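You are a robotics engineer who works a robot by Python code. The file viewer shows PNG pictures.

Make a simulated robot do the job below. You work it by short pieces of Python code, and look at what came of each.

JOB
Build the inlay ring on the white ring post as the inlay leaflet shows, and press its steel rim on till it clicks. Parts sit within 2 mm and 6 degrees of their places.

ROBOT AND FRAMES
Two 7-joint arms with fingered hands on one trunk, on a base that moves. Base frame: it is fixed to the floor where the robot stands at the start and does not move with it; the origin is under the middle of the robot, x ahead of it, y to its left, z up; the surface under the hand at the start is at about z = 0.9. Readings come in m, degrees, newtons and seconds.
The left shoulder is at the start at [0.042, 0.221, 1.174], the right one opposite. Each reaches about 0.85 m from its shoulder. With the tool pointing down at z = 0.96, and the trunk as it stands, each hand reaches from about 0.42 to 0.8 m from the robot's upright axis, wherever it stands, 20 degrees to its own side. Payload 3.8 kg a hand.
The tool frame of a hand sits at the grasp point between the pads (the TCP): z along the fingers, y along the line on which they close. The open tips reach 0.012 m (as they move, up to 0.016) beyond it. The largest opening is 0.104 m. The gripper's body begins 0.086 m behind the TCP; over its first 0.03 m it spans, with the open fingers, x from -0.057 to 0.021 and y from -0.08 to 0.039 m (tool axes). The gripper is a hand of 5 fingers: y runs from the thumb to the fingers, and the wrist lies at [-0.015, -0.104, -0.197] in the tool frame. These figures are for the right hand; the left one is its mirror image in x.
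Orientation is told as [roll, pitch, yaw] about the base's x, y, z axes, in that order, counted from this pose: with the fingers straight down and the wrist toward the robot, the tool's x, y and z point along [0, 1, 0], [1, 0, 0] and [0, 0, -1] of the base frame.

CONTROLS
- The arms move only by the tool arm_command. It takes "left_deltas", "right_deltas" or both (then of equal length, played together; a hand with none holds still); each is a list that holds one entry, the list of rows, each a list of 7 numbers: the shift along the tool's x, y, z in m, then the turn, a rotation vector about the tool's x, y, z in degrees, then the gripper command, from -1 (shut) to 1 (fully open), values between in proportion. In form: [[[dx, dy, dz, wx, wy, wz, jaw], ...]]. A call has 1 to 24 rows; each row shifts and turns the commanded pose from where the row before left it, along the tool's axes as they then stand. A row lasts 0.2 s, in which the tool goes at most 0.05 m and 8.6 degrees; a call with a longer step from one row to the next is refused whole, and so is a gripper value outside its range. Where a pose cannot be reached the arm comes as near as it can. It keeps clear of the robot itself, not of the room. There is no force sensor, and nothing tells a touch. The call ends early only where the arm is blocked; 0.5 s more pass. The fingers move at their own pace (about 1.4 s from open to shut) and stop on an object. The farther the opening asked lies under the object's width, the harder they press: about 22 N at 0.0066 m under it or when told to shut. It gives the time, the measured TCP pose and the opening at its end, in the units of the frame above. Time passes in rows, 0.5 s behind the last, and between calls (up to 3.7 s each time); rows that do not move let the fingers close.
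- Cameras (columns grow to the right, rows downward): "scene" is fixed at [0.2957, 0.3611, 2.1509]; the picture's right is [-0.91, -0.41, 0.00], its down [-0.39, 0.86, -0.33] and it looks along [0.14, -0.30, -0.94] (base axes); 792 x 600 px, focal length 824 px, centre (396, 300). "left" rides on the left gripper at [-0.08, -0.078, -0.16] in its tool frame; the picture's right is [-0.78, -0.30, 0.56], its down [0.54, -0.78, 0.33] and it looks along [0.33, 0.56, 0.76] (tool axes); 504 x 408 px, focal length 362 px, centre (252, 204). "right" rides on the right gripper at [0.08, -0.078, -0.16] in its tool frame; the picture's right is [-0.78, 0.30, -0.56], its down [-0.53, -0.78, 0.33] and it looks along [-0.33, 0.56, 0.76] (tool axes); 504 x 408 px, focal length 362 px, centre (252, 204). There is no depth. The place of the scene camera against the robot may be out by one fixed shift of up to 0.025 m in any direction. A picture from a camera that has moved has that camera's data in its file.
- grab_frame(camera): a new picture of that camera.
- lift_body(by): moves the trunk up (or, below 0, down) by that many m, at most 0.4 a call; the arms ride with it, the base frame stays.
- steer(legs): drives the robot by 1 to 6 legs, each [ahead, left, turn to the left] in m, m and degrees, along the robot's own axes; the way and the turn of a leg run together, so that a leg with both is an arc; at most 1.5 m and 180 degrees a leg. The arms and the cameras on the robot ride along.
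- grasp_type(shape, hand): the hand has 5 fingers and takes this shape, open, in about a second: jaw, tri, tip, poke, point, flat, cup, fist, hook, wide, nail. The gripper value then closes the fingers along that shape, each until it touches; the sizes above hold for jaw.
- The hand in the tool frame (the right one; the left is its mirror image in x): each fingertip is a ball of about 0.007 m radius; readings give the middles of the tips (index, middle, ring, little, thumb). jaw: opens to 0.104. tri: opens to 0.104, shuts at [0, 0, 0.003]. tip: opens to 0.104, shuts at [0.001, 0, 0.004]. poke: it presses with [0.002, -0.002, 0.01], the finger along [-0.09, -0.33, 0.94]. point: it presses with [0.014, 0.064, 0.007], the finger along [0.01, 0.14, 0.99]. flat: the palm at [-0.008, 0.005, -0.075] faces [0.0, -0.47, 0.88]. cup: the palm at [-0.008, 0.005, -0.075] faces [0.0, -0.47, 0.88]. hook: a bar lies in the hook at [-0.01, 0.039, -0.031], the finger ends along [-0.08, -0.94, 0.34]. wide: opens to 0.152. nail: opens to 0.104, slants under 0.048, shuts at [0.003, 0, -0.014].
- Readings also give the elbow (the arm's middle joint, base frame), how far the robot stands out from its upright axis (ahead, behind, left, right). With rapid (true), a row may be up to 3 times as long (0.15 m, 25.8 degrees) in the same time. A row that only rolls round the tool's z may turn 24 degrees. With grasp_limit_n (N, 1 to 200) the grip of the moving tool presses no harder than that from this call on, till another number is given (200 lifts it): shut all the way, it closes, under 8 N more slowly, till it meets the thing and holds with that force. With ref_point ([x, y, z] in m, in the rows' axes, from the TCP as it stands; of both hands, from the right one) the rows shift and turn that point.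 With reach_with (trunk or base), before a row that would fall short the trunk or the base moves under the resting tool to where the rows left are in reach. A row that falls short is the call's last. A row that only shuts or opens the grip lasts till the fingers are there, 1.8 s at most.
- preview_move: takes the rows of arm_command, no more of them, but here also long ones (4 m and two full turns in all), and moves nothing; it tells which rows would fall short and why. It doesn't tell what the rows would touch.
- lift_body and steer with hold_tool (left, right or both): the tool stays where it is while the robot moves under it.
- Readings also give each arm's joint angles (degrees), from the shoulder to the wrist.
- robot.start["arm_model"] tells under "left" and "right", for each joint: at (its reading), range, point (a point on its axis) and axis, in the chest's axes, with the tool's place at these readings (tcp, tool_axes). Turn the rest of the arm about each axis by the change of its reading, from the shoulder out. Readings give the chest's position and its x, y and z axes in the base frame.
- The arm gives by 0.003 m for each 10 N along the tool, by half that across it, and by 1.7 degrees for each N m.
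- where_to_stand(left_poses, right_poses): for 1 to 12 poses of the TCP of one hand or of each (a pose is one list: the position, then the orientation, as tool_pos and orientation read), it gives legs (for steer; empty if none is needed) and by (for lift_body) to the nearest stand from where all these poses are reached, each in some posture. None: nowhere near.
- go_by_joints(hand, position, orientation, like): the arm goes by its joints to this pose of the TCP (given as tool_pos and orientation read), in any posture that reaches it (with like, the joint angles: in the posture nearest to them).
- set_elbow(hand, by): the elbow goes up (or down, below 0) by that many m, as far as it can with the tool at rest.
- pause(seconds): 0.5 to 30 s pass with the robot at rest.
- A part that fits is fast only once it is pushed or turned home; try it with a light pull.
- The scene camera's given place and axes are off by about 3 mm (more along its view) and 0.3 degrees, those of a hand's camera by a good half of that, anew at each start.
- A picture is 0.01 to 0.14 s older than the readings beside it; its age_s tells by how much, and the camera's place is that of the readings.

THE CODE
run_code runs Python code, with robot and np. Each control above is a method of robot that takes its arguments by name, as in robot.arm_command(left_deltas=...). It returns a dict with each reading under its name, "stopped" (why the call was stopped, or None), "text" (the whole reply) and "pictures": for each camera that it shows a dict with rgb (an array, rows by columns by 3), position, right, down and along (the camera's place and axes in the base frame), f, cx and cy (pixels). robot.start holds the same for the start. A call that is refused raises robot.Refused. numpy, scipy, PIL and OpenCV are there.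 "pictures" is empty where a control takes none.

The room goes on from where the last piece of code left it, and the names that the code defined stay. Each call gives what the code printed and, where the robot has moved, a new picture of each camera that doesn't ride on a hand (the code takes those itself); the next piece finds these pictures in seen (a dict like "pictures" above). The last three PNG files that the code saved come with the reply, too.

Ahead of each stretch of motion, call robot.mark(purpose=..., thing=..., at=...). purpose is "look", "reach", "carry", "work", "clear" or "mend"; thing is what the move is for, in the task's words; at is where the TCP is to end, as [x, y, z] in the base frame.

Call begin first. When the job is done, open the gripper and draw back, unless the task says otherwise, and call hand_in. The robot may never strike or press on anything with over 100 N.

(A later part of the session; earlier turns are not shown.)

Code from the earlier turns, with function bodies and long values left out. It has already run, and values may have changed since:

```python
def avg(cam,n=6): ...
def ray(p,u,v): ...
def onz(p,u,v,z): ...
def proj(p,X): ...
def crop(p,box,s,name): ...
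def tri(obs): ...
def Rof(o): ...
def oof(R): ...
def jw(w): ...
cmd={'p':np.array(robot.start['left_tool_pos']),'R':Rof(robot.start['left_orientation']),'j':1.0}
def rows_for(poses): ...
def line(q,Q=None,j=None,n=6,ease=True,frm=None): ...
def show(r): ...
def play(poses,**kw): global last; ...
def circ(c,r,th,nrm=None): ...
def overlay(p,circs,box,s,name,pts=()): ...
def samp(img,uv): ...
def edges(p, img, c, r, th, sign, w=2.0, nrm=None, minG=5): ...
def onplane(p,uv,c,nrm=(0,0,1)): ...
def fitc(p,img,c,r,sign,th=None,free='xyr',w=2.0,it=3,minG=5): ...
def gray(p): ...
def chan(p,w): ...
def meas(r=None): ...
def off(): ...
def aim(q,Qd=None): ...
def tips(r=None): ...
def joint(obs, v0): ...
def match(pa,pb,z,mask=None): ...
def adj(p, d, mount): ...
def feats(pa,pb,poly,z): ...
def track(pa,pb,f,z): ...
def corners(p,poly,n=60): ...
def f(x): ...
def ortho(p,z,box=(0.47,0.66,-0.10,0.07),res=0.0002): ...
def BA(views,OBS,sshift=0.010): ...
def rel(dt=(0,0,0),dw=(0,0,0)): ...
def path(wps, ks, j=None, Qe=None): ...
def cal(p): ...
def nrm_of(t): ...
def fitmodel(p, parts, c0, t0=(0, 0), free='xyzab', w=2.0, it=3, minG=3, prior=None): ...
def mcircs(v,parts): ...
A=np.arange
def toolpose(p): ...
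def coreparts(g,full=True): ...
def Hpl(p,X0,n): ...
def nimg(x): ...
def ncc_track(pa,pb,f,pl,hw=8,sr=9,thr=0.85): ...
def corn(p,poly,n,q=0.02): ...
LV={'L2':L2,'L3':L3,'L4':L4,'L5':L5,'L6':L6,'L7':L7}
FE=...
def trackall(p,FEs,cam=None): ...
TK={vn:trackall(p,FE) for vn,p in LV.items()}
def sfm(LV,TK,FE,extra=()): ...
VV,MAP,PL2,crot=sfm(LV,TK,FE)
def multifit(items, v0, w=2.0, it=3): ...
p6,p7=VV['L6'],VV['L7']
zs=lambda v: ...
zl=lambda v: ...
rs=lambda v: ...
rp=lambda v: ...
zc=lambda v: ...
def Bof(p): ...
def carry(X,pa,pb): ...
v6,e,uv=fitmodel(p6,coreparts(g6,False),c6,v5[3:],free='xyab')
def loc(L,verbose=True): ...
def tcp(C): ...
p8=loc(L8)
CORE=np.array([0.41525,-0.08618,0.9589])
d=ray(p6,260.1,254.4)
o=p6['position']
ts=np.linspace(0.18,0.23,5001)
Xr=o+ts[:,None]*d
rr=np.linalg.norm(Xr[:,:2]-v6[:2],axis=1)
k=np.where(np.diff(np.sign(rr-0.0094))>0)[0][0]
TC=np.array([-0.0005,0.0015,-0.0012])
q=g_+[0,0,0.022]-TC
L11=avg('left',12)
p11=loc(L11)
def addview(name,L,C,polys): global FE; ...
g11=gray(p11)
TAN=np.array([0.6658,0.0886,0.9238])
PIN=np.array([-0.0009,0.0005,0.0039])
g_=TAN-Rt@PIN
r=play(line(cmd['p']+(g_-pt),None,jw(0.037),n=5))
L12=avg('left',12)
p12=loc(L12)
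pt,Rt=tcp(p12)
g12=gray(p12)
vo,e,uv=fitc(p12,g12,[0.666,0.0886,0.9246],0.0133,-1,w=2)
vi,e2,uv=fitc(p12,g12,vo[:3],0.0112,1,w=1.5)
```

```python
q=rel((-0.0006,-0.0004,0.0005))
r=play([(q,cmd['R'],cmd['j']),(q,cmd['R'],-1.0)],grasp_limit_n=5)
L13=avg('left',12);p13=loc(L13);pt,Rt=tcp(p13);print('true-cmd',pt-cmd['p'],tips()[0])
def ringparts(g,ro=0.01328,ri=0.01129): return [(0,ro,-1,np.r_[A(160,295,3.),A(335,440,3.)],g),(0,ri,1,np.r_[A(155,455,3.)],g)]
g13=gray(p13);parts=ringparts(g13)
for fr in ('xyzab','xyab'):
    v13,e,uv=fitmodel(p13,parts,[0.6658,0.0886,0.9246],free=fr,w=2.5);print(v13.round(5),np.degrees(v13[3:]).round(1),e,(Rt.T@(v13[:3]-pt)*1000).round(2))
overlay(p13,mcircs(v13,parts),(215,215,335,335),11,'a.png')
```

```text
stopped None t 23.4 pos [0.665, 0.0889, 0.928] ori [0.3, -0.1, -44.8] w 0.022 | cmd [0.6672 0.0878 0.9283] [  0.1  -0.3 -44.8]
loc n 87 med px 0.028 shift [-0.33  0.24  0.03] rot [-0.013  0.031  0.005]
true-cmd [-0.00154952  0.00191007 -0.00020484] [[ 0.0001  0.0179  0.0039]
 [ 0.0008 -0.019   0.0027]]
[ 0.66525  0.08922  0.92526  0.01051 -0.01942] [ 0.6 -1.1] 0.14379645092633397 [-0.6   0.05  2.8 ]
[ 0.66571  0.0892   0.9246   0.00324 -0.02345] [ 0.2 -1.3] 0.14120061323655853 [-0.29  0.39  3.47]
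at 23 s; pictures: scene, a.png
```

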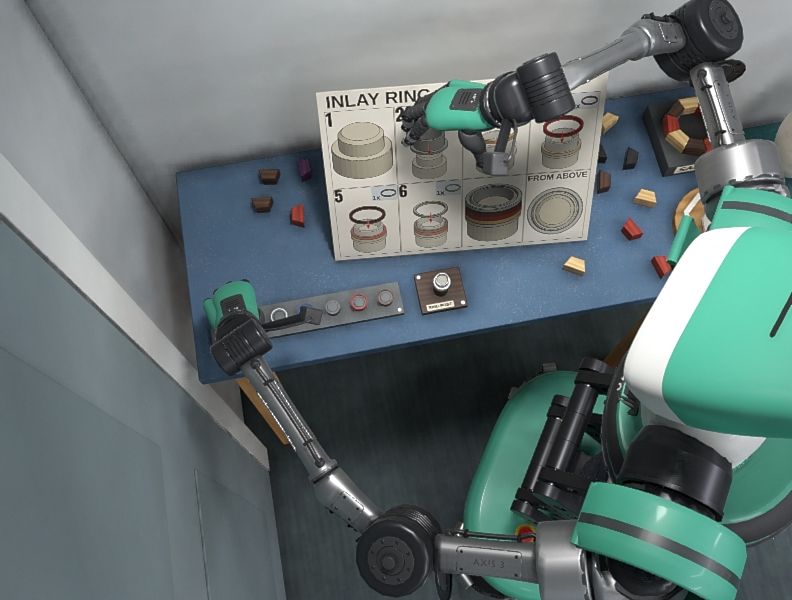

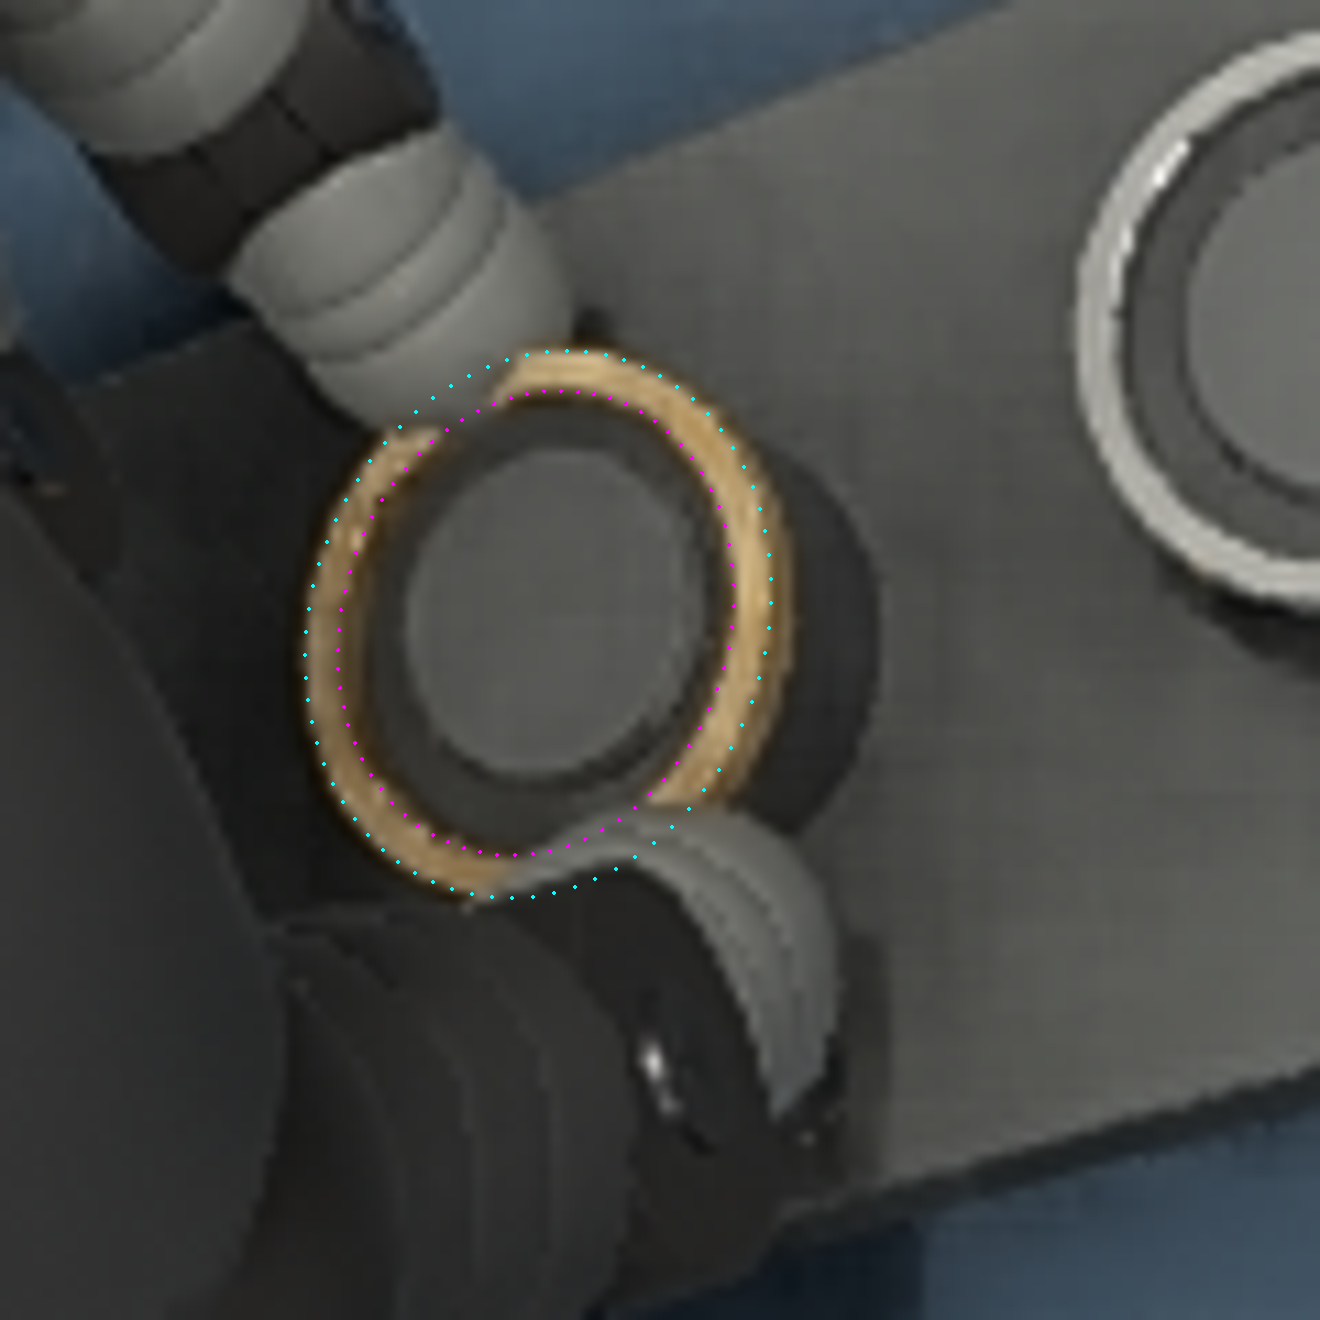

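```python
robot.mark(purpose="carry",thing="tan inlay ring",at=[0.4153,-0.0855,0.954])
p0=cmd['p'].copy()
r=play(path([p0+[0,0,0.004],p0+[0,0,0.016]],[2,4]))
L14=avg('left',12);p14=loc(L14);pt,Rt=tcp(p14);print('true-cmd',pt-cmd['p'],tips()[0])
g14=gray(p14);parts=ringparts(g14)
v14,e,uv=fitmodel(p14,parts,carry(v13[:3],p13,p14),w=2.5);print(v14.round(5),np.degrees(v14[3:]).round(1),e,(Rt.T@(v14[:3]-pt)*1000).round(2))
overlay(p14,mcircs(v14,parts),(215,215,335,335),11,'a.png')
```

```text
stopped None t 24.6 pos [0.6658, 0.0879, 0.9434] ori [0.4, -0.1, -44.8] w 0.0211 | cmd [0.6672 0.0878 0.9443] [  0.1  -0.3 -44.8]
loc n 91 med px 0.031 shift [-0.57 -0.27 -0.58] rot [0.025 0.008 0.035]
true-cmd [-0.00172074  0.00167435  0.00018898] [[ 0.0001  0.0179  0.0039]
 [ 0.0008 -0.019   0.0027]]
[ 0.66595  0.08893  0.94032 -0.00309 -0.03163] [-0.2 -1.8] 0.15456275876450812 [-0.04  0.71  4.14]
at 25 s; pictures: scene, a.png
```

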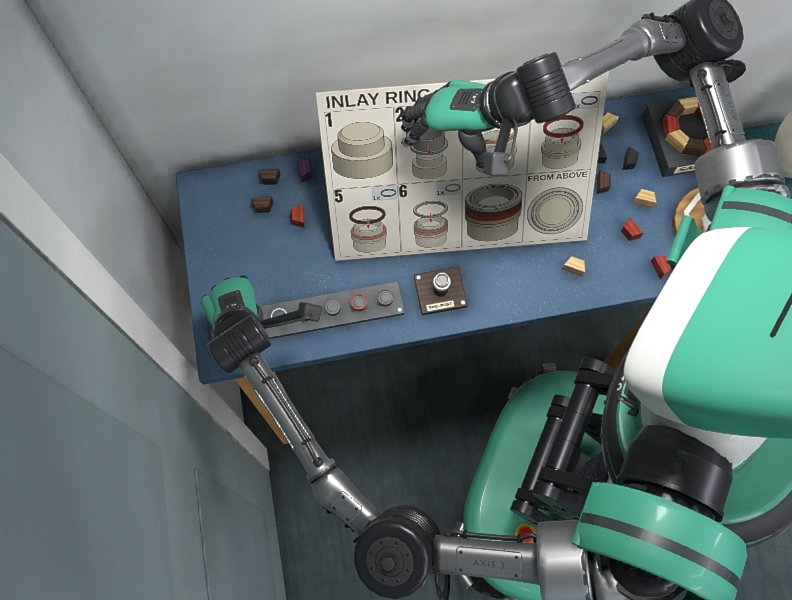

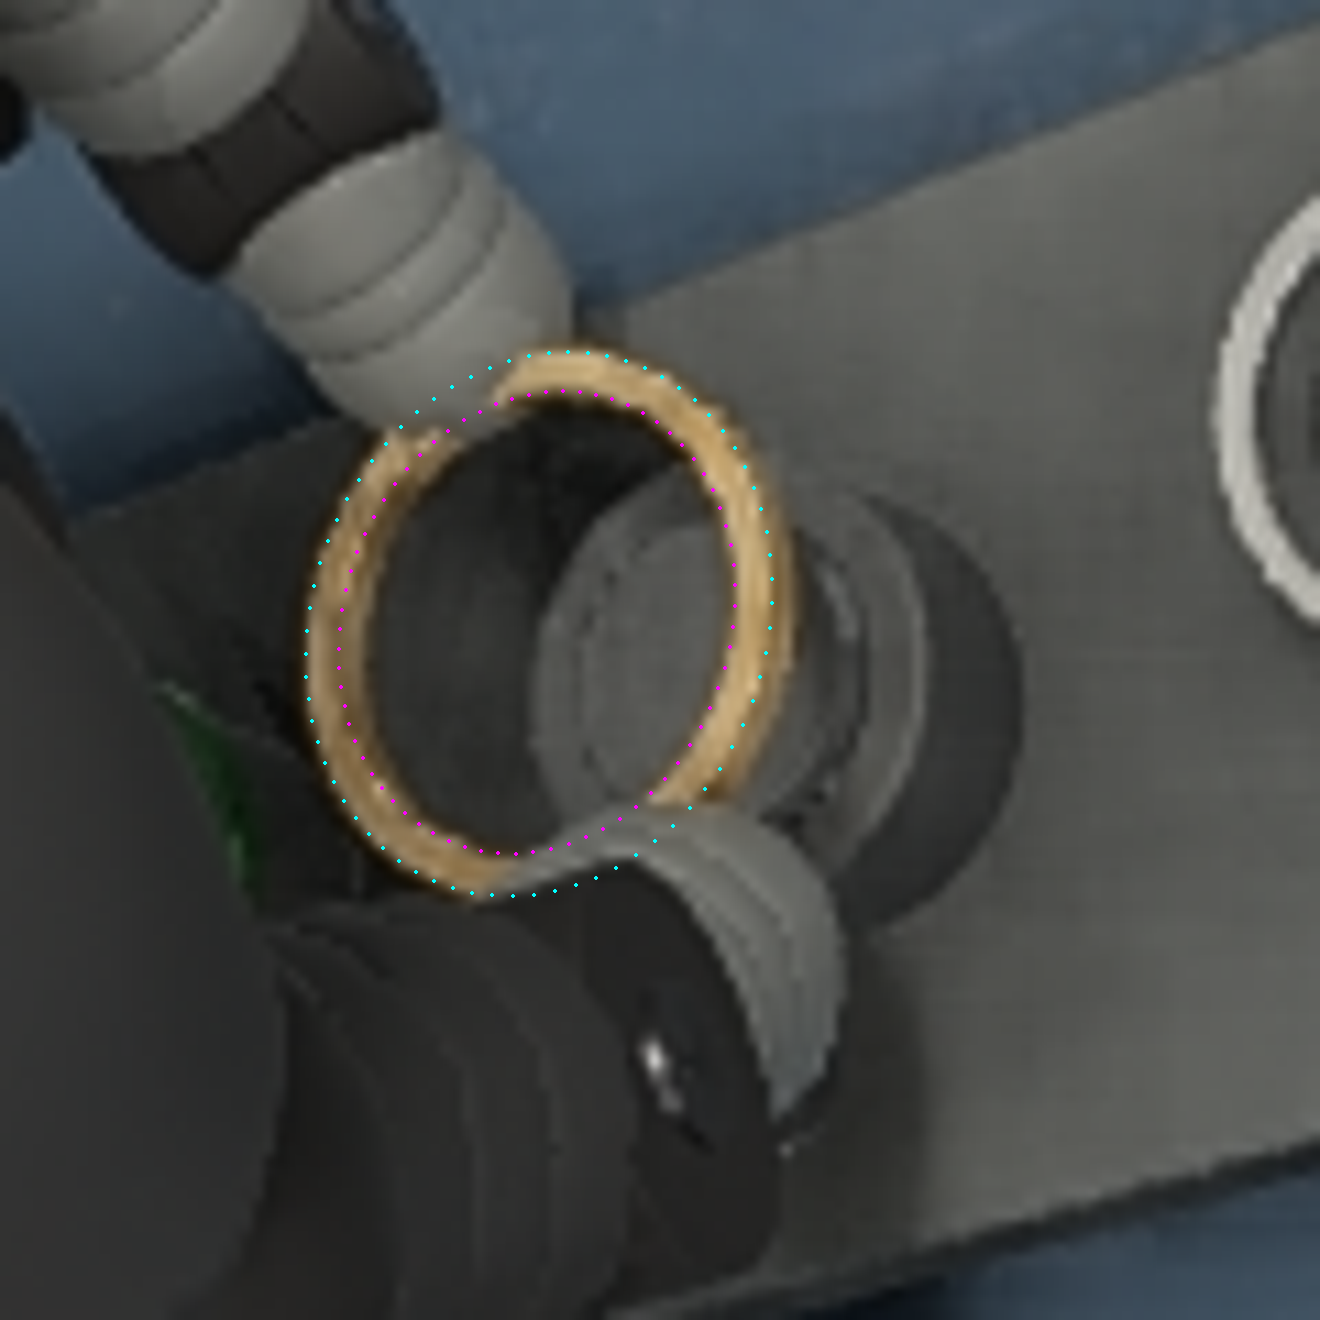

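```python
v13,e,uv=fitmodel(p13,ringparts(g13),[0.6655,0.0892,0.9250],free='xyab',w=1.5)
pt,Rt=tcp(p13);held=Rt.T@(v13[:3]-pt);heldn=Rt.T@nrm_of(v13[3:]);print(held,heldn)
R7=tcp(p8)[1];TH=0.0026
q=CORE+[0,0,TH+0.0045]-R7@held-TC
r=play(path([[0.62,0.056,0.972],[0.46,-0.055,0.985],q],[3,8,12]))
L15=avg('left',12);p15=loc(L15);pt,Rt=tcp(p15);print('true-cmd',pt-cmd['p'],tips()[0])
def heldfit(p,held,heldn,im,parts=None,w=1.5):
    pt,Rt=tcp(p);n=Rt@heldn;c=pt+Rt@held
    parts=parts or ringparts(im)
    v,e,uv=fitmodel(p,parts,c,n[:2]/n[2],free='xy',w=w)
    v2,e2,_=fitmodel(p,parts,c,n[:2]/n[2],free='xyzab',w=w)
    print('pred',c.round(5),'fit',v[:3].round(5),round(e,3),'free',v2[:3].round(5),np.degrees(v2[3:]).round(1),round(e2,3))
    print('offset from core mm: pred',((c-CORE)*1000).round(2),'fit',((v[:3]-CORE)*1000).round(2))
    return c,v,parts
c15,v15,parts=heldfit(p15,held,heldn,gray(p15))
overlay(p15,mcircs(v15,parts)+[(CORE,0.0094),(CORE-[0,0,0.0106],0.01334)],(215,215,335,335),11,'a.png')
```

```text
[-0.00048029  0.00018566  0.00306697] [-0.00669393  0.0220932  -0.99969046]
stopped None t 27.3 pos [0.4138, -0.0867, 0.9683] ori [0.3, -0.1, -44.7] w 0.021 | cmd [ 0.416  -0.0872  0.9703] [  0.1  -0.3 -44.8]
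loc n 147 med px 0.042 shift [ 0.98 -0.89 -0.56] rot [ 0.     0.003 -0.02 ]
true-cmd [-0.00130687  0.0017126  -0.00062706] [[ 0.0001  0.0179  0.0039]
 [ 0.0008 -0.019   0.0027]]
pred [ 0.41446 -0.08595  0.96657] fit [ 0.41449 -0.08607  0.96657] 0.32 free [ 0.41588 -0.08617  0.96496] [-3.2 -3.3] 0.27
offset from core mm: pred [-0.79  0.23  7.67] fit [-0.76  0.11  7.67]
at 27 s; pictures: scene, a.png
```

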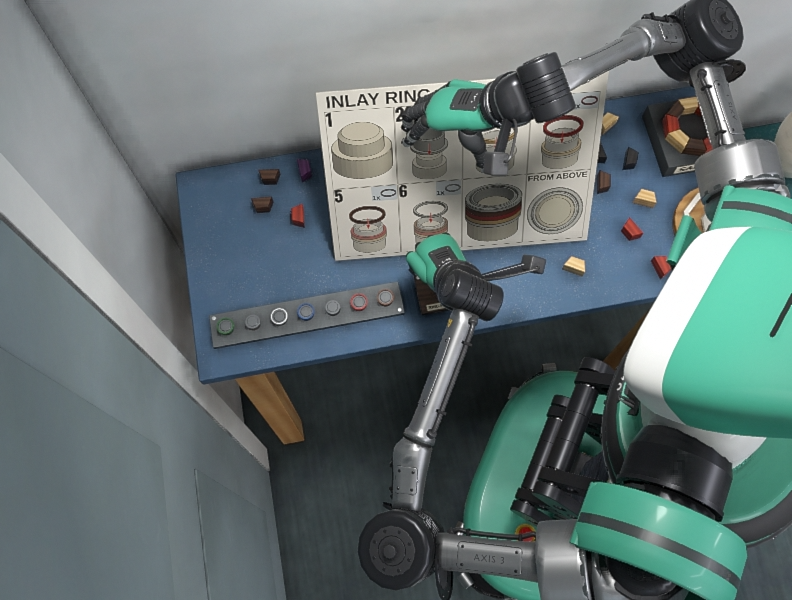

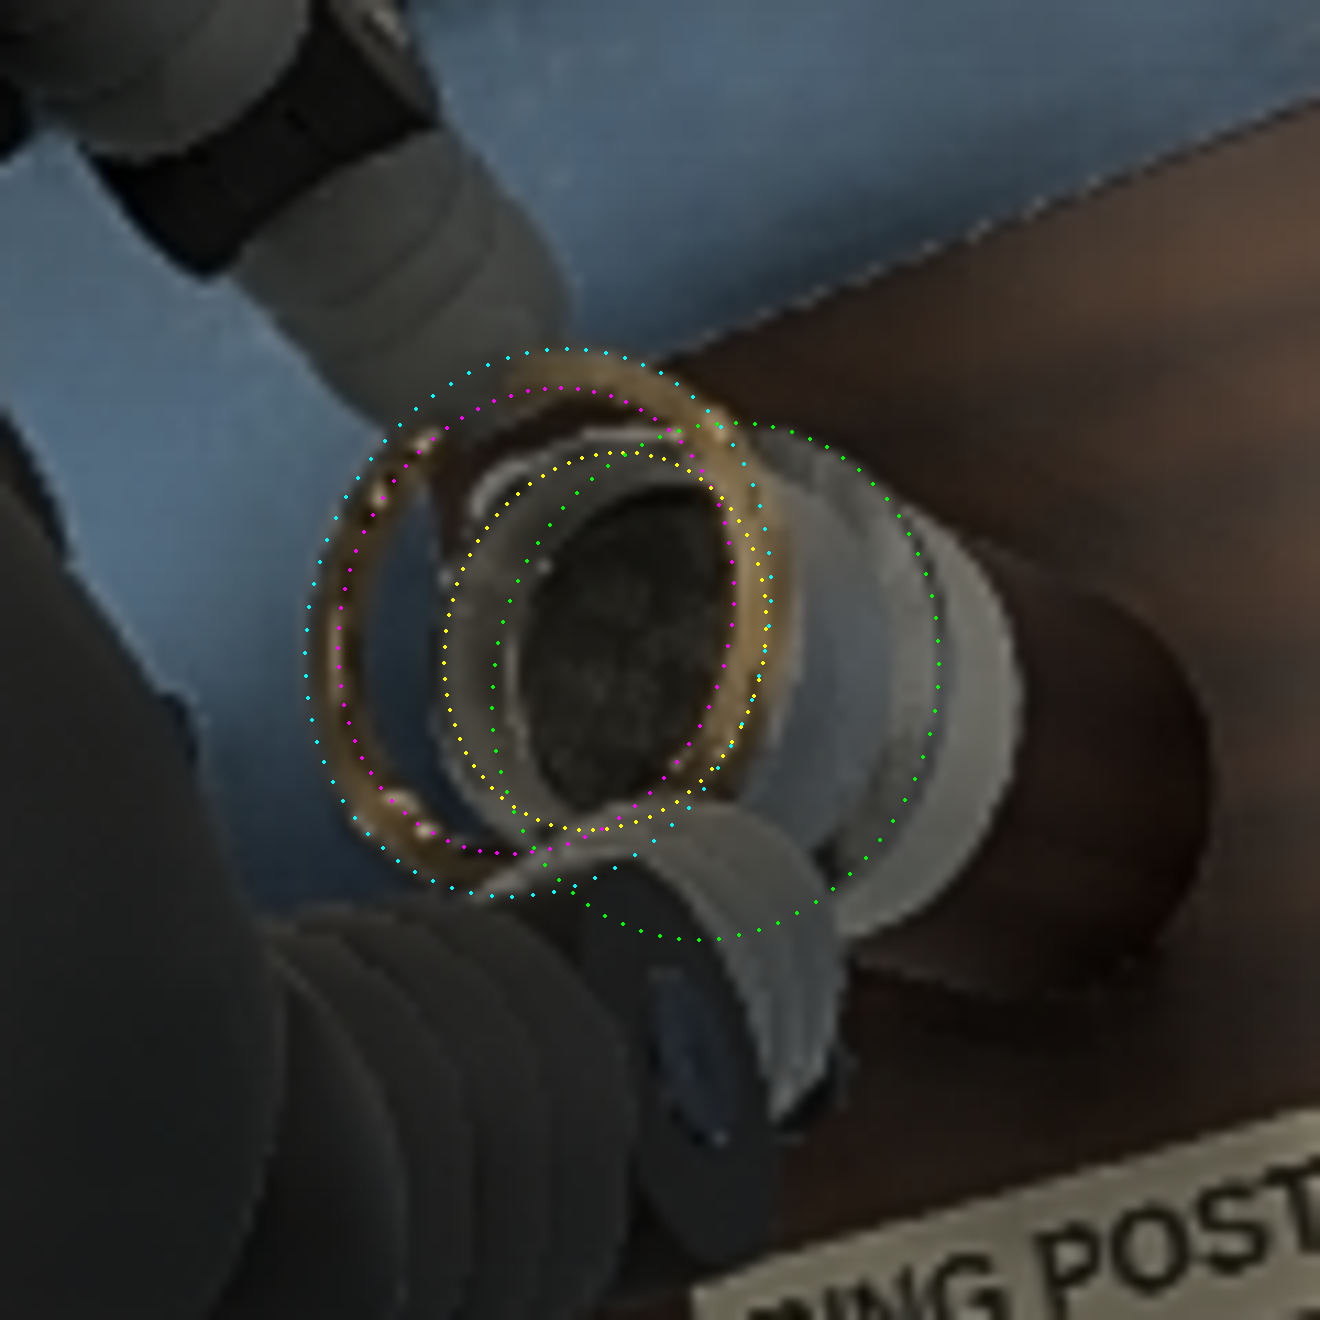

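```python
r=play(line(rel(dw=(0.0006,-0.0002,-0.0045)),n=3))
L16=avg('left',12);p16=loc(L16);pt,Rt=tcp(p16);print('true-cmd',pt-cmd['p'],tips()[0])
c16,v16,parts=heldfit(p16,held,heldn,gray(p16))
overlay(p16,mcircs(np.r_[c16,v16[3:]],parts)+[(CORE,0.0094),(CORE-[0,0,0.0106],0.01334)],(215,215,335,335),11,'a.png')
```

```text
stopped None t 28.1 pos [0.4154, -0.0868, 0.9646] ori [0.3, -0.1, -44.8] w 0.021 | cmd [ 0.4166 -0.0874  0.9658] [  0.1  -0.3 -44.8]
loc n 149 med px 0.038 shift [ 0.78 -0.09  0.03] rot [-0.043  0.046 -0.112]
true-cmd [-0.00074003  0.00190877 -0.00026965] [[ 0.0001  0.0179  0.0039]
 [ 0.0008 -0.019   0.0027]]
pred [ 0.41563 -0.08596  0.96243] fit [ 0.41561 -0.08613  0.96243] 0.286 free [ 0.41574 -0.08623  0.96229] [ 0.1 -3.8] 0.286
offset from core mm: pred [0.38 0.22 3.53] fit [0.36 0.05 3.53]
at 28 s; pictures: scene, a.png
```

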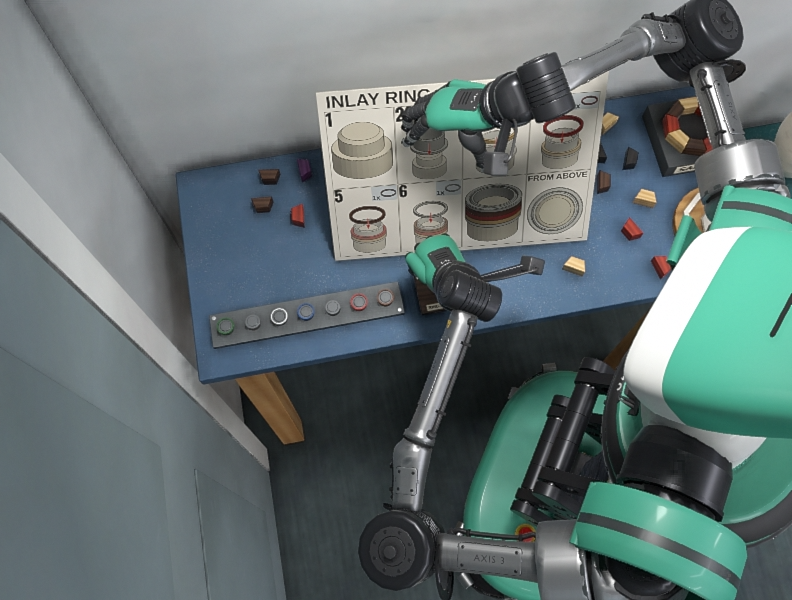

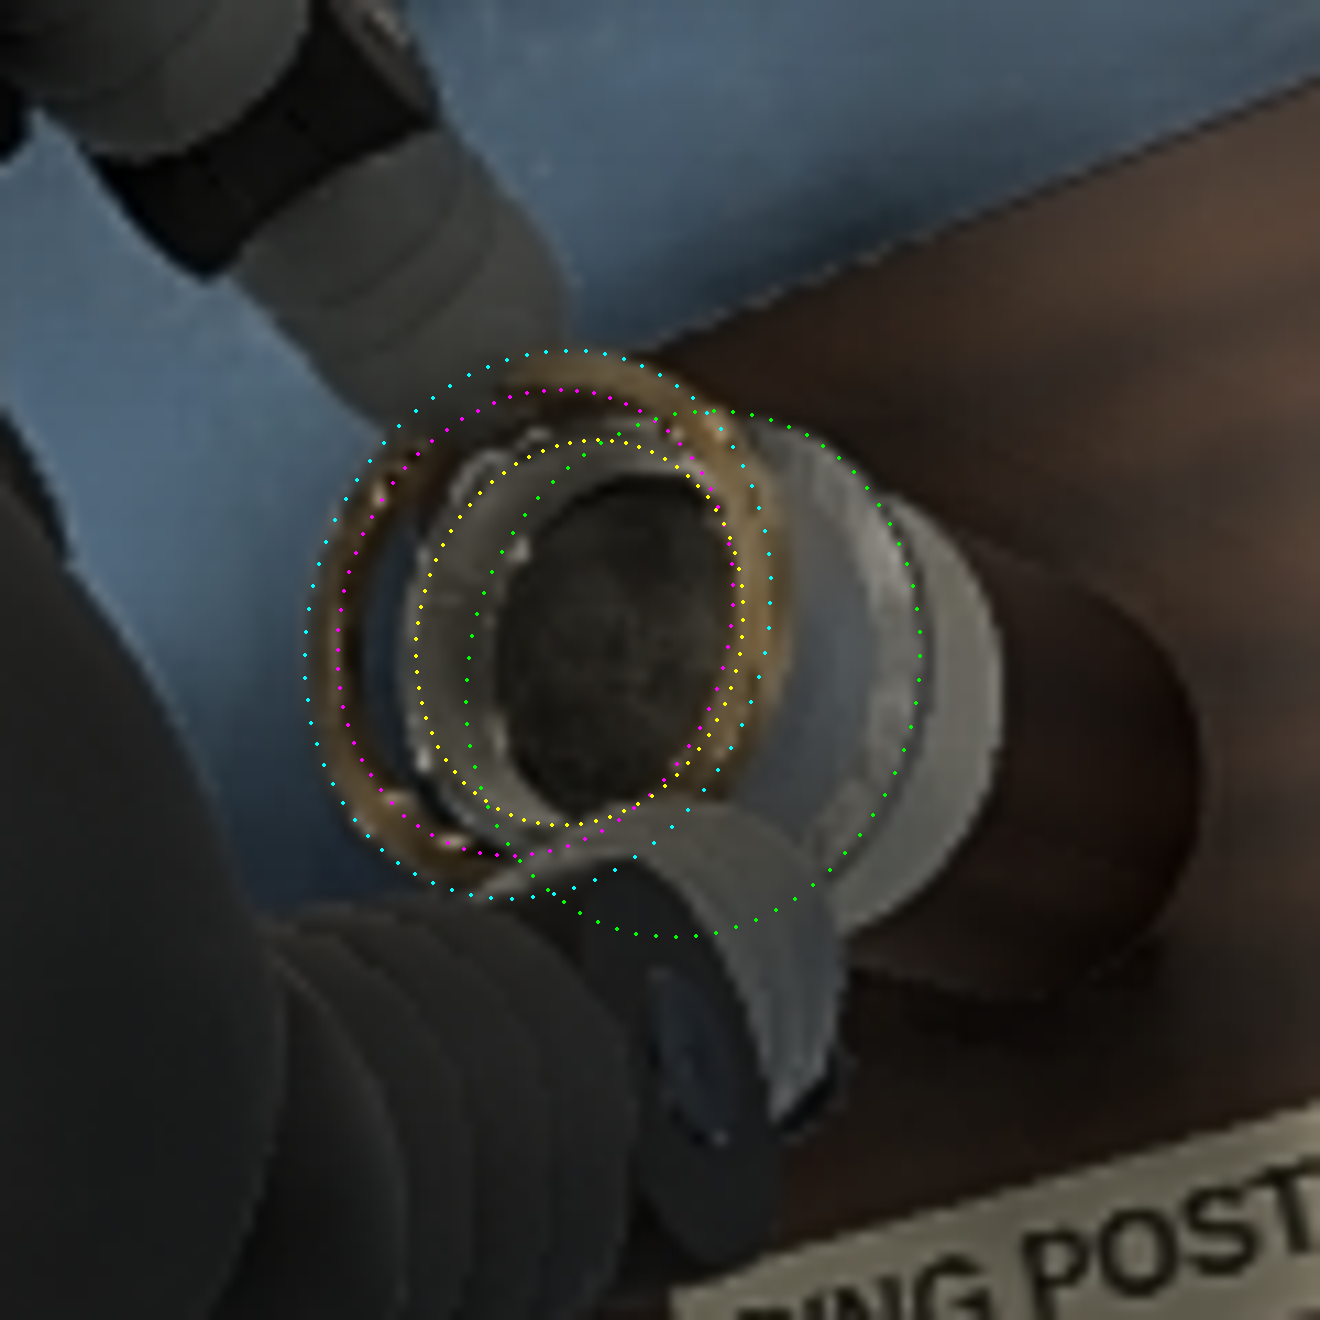

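```python
p0=cmd['p'].copy()
r=play(path([p0+[-0.0002,-0.00015,-0.0008],p0+[-0.0002,-0.00015,-0.0045]],[1,3]))
L17=avg('left',12);p17=loc(L17);pt,Rt=tcp(p17);print('true-cmd',pt-cmd['p'],tips()[0])
c17,v17,parts=heldfit(p17,held,heldn,gray(p17))
overlay(p17,mcircs(np.r_[c17,v17[3:]],parts)+[(CORE,0.0094),(CORE-[0,0,0.0106],0.01334)],(215,215,335,335),11,'a.png')
```

```text
stopped None t 29.2 pos [0.4158, -0.0877, 0.9602] ori [0.3, -0.1, -44.8] w 0.021 | cmd [ 0.4164 -0.0876  0.9613] [  0.1  -0.3 -44.8]
loc n 142 med px 0.038 shift [ 0.51  1.   -0.62] rot [-0.027  0.032  0.013]
true-cmd [-0.00070996  0.00140544 -0.00083306] [[ 0.0001  0.0179  0.0039]
 [ 0.0008 -0.019   0.0027]]
pred [ 0.41546 -0.08662  0.95736] fit [ 0.41542 -0.0869   0.95736] 0.351 free [ 0.41418 -0.08682  0.95925] [-0.5 -1.3] 0.329
offset from core mm: pred [ 0.21 -0.44 -1.54] fit [ 0.17 -0.72 -1.54]
at 29 s; pictures: scene, a.png
```

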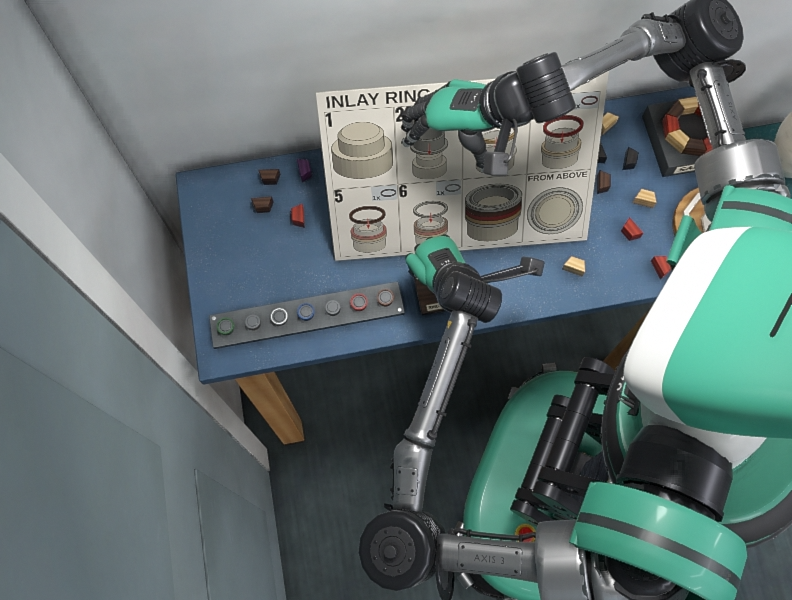

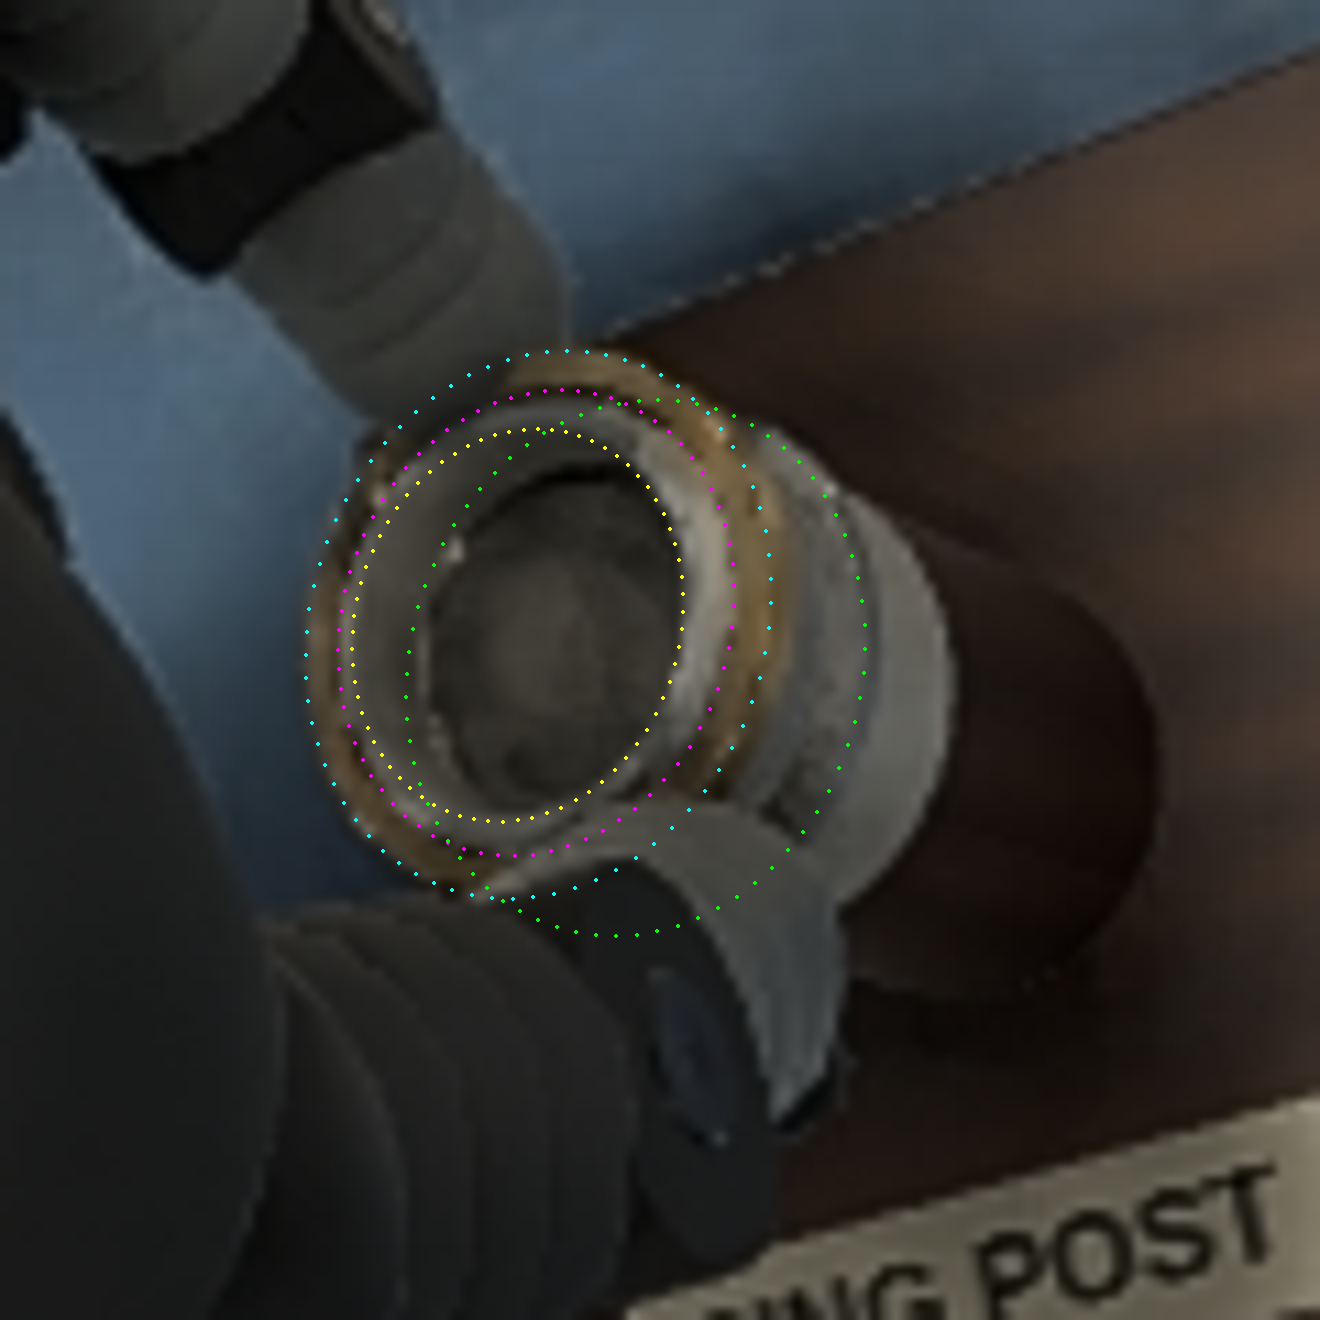

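```python
p0=cmd['p'].copy()
r=play(path([p0+[-0.0001,0.0003,-0.0064]],[3]))
L18=avg('left',12);p18=loc(L18);pt,Rt=tcp(p18);print('true-cmd',pt-cmd['p'],tips()[0])
c18,v18,parts=heldfit(p18,held,heldn,gray(p18))
overlay(p18,mcircs(np.r_[c18,v18[3:]],parts)+[(CORE,0.0094),(CORE-[0,0,0.0106],0.01334)],(215,215,335,335),11,'a.png')
```

```text
stopped None t 30.0 pos [0.4155, -0.0861, 0.9548] ori [0.3, -0.1, -44.8] w 0.021 | cmd [ 0.4163 -0.0873  0.9549] [  0.1  -0.3 -44.8]
loc n 145 med px 0.038 shift [ 0.56 -0.07 -0.2 ] rot [-0.008 -0.035  0.02 ]
true-cmd [-6.54724522e-04  1.92044081e-03 -6.57380336e-05] [[ 0.0001  0.0179  0.0039]
 [ 0.0008 -0.019   0.0027]]
pred [ 0.41541 -0.0858   0.95173] fit [ 0.41539 -0.08622  0.95173] 0.33 free [ 0.41494 -0.08605  0.95258] [-2.2 -3.6] 0.289
offset from core mm: pred [ 0.16  0.38 -7.17] fit [ 0.14 -0.04 -7.17]
at 30 s; pictures: scene, a.png
```

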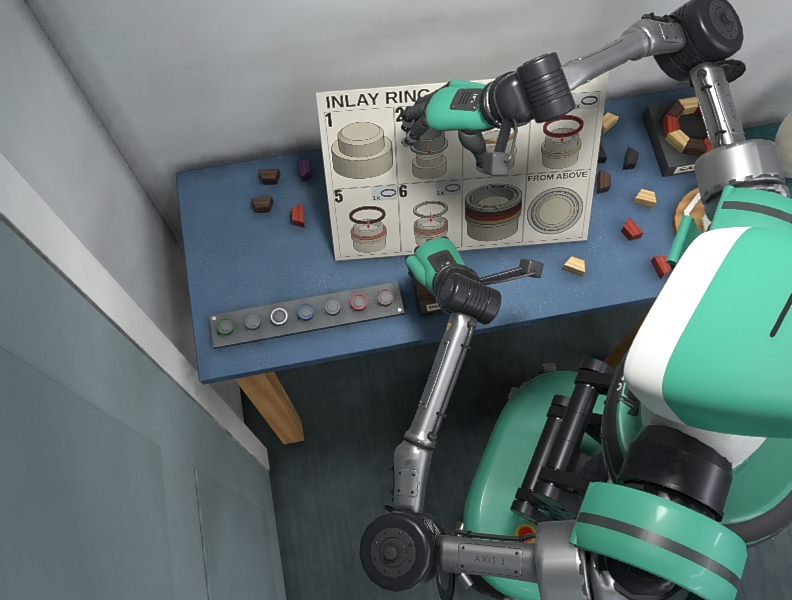

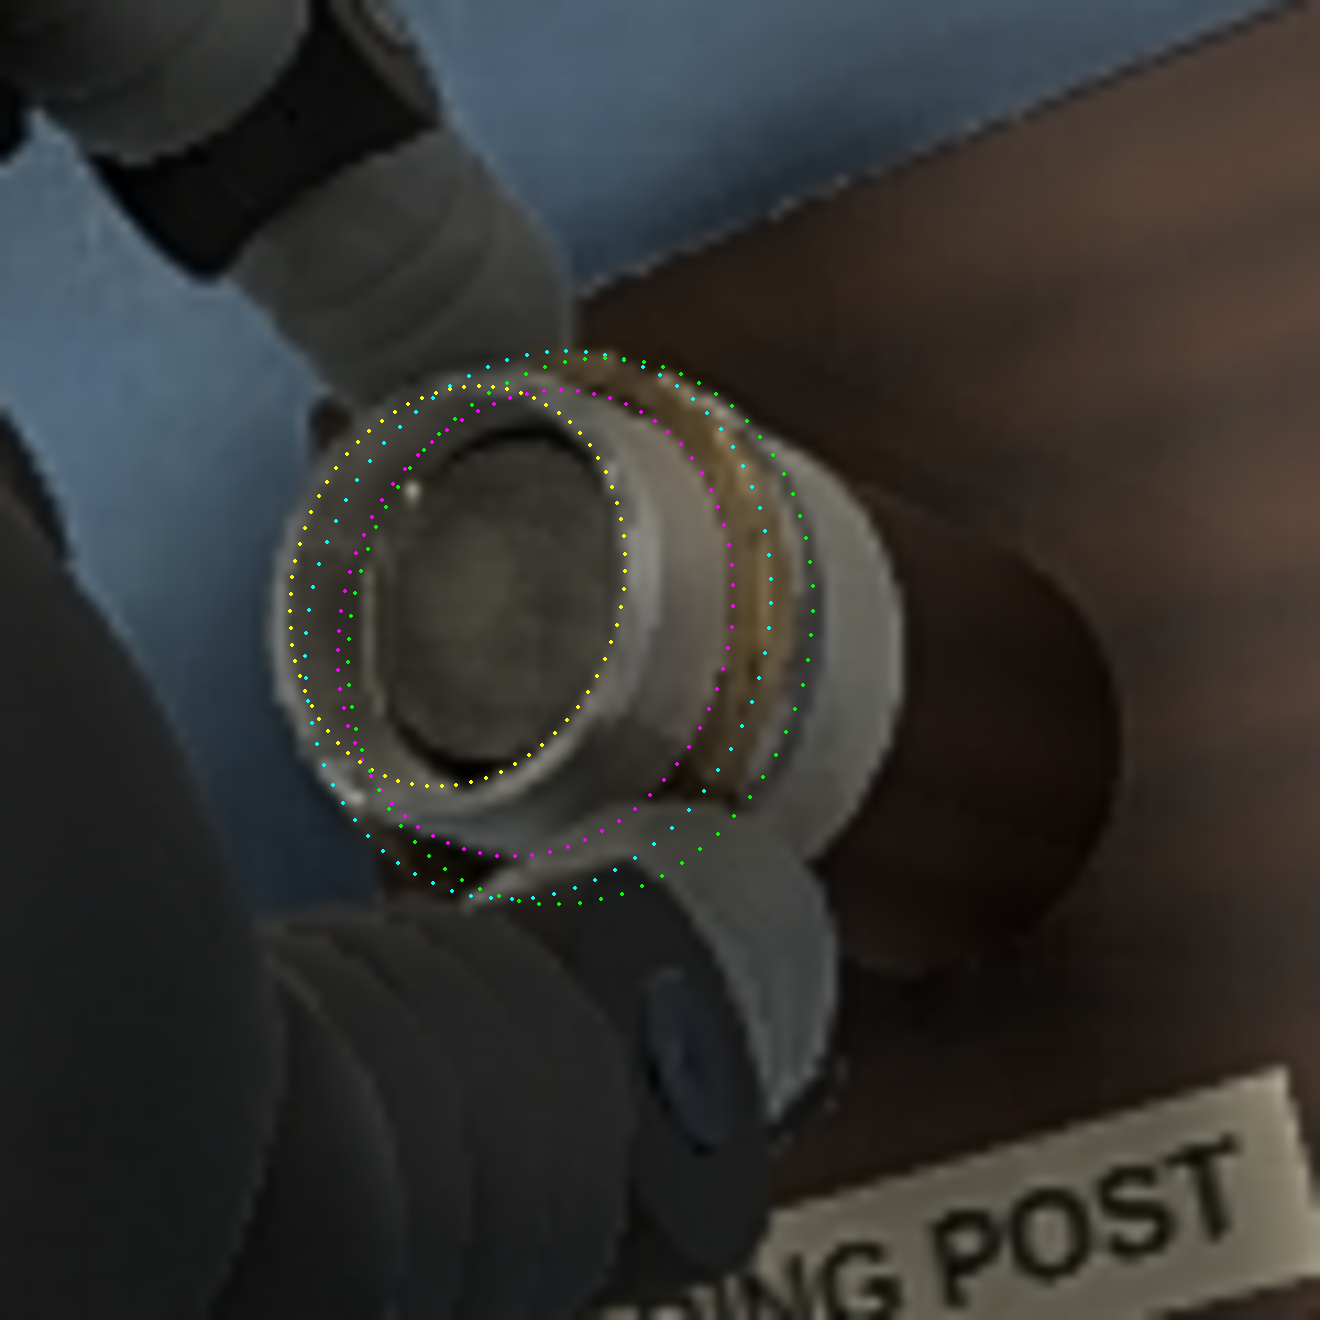

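```python
p0=rel(dw=(0,-0.0002,-0.0009));j=jw(0.040)
robot.mark(purpose="clear",thing="tan inlay ring",at=[0.417,-0.085,0.976])
r=play([(p0,cmd['R'],-1.0),(p0,cmd['R'],j),(p0+[0,0,0.007],cmd['R'],j),(p0+[0.001,0.001,0.022],cmd['R'],j)])
L19=avg('left',12);p19=loc(L19);g19=gray(p19)
v,e,uv=fitmodel(p19,[(0,0.00938,1,A(0,360,4.),g19)],CORE,free='xy',w=1.5);print(v.round(5),e)
def stack(p,hs,name,box=(240,235,330,320),s=15):
    overlay(p,[(CORE,0.0094)]+[(CORE-[0,0,0.0106-h],0.01334) for h in hs],box,s,name)
stack(p19,[0,0.0026],'a.png')
```

```text
stopped None t 32.3 pos [0.4152, -0.0851, 0.9751] ori [0.3, -0.2, -44.8] w 0.0384 | cmd [ 0.4173 -0.0865  0.976 ] [  0.1  -0.3 -44.8]
loc n 147 med px 0.041 shift [-0.18 -0.01 -0.41] rot [-0.018  0.013 -0.025]
[ 0.41532 -0.08593  0.9589   0.       0.     ] 0.22027615592260086
at 32 s; pictures: scene, a.png
```

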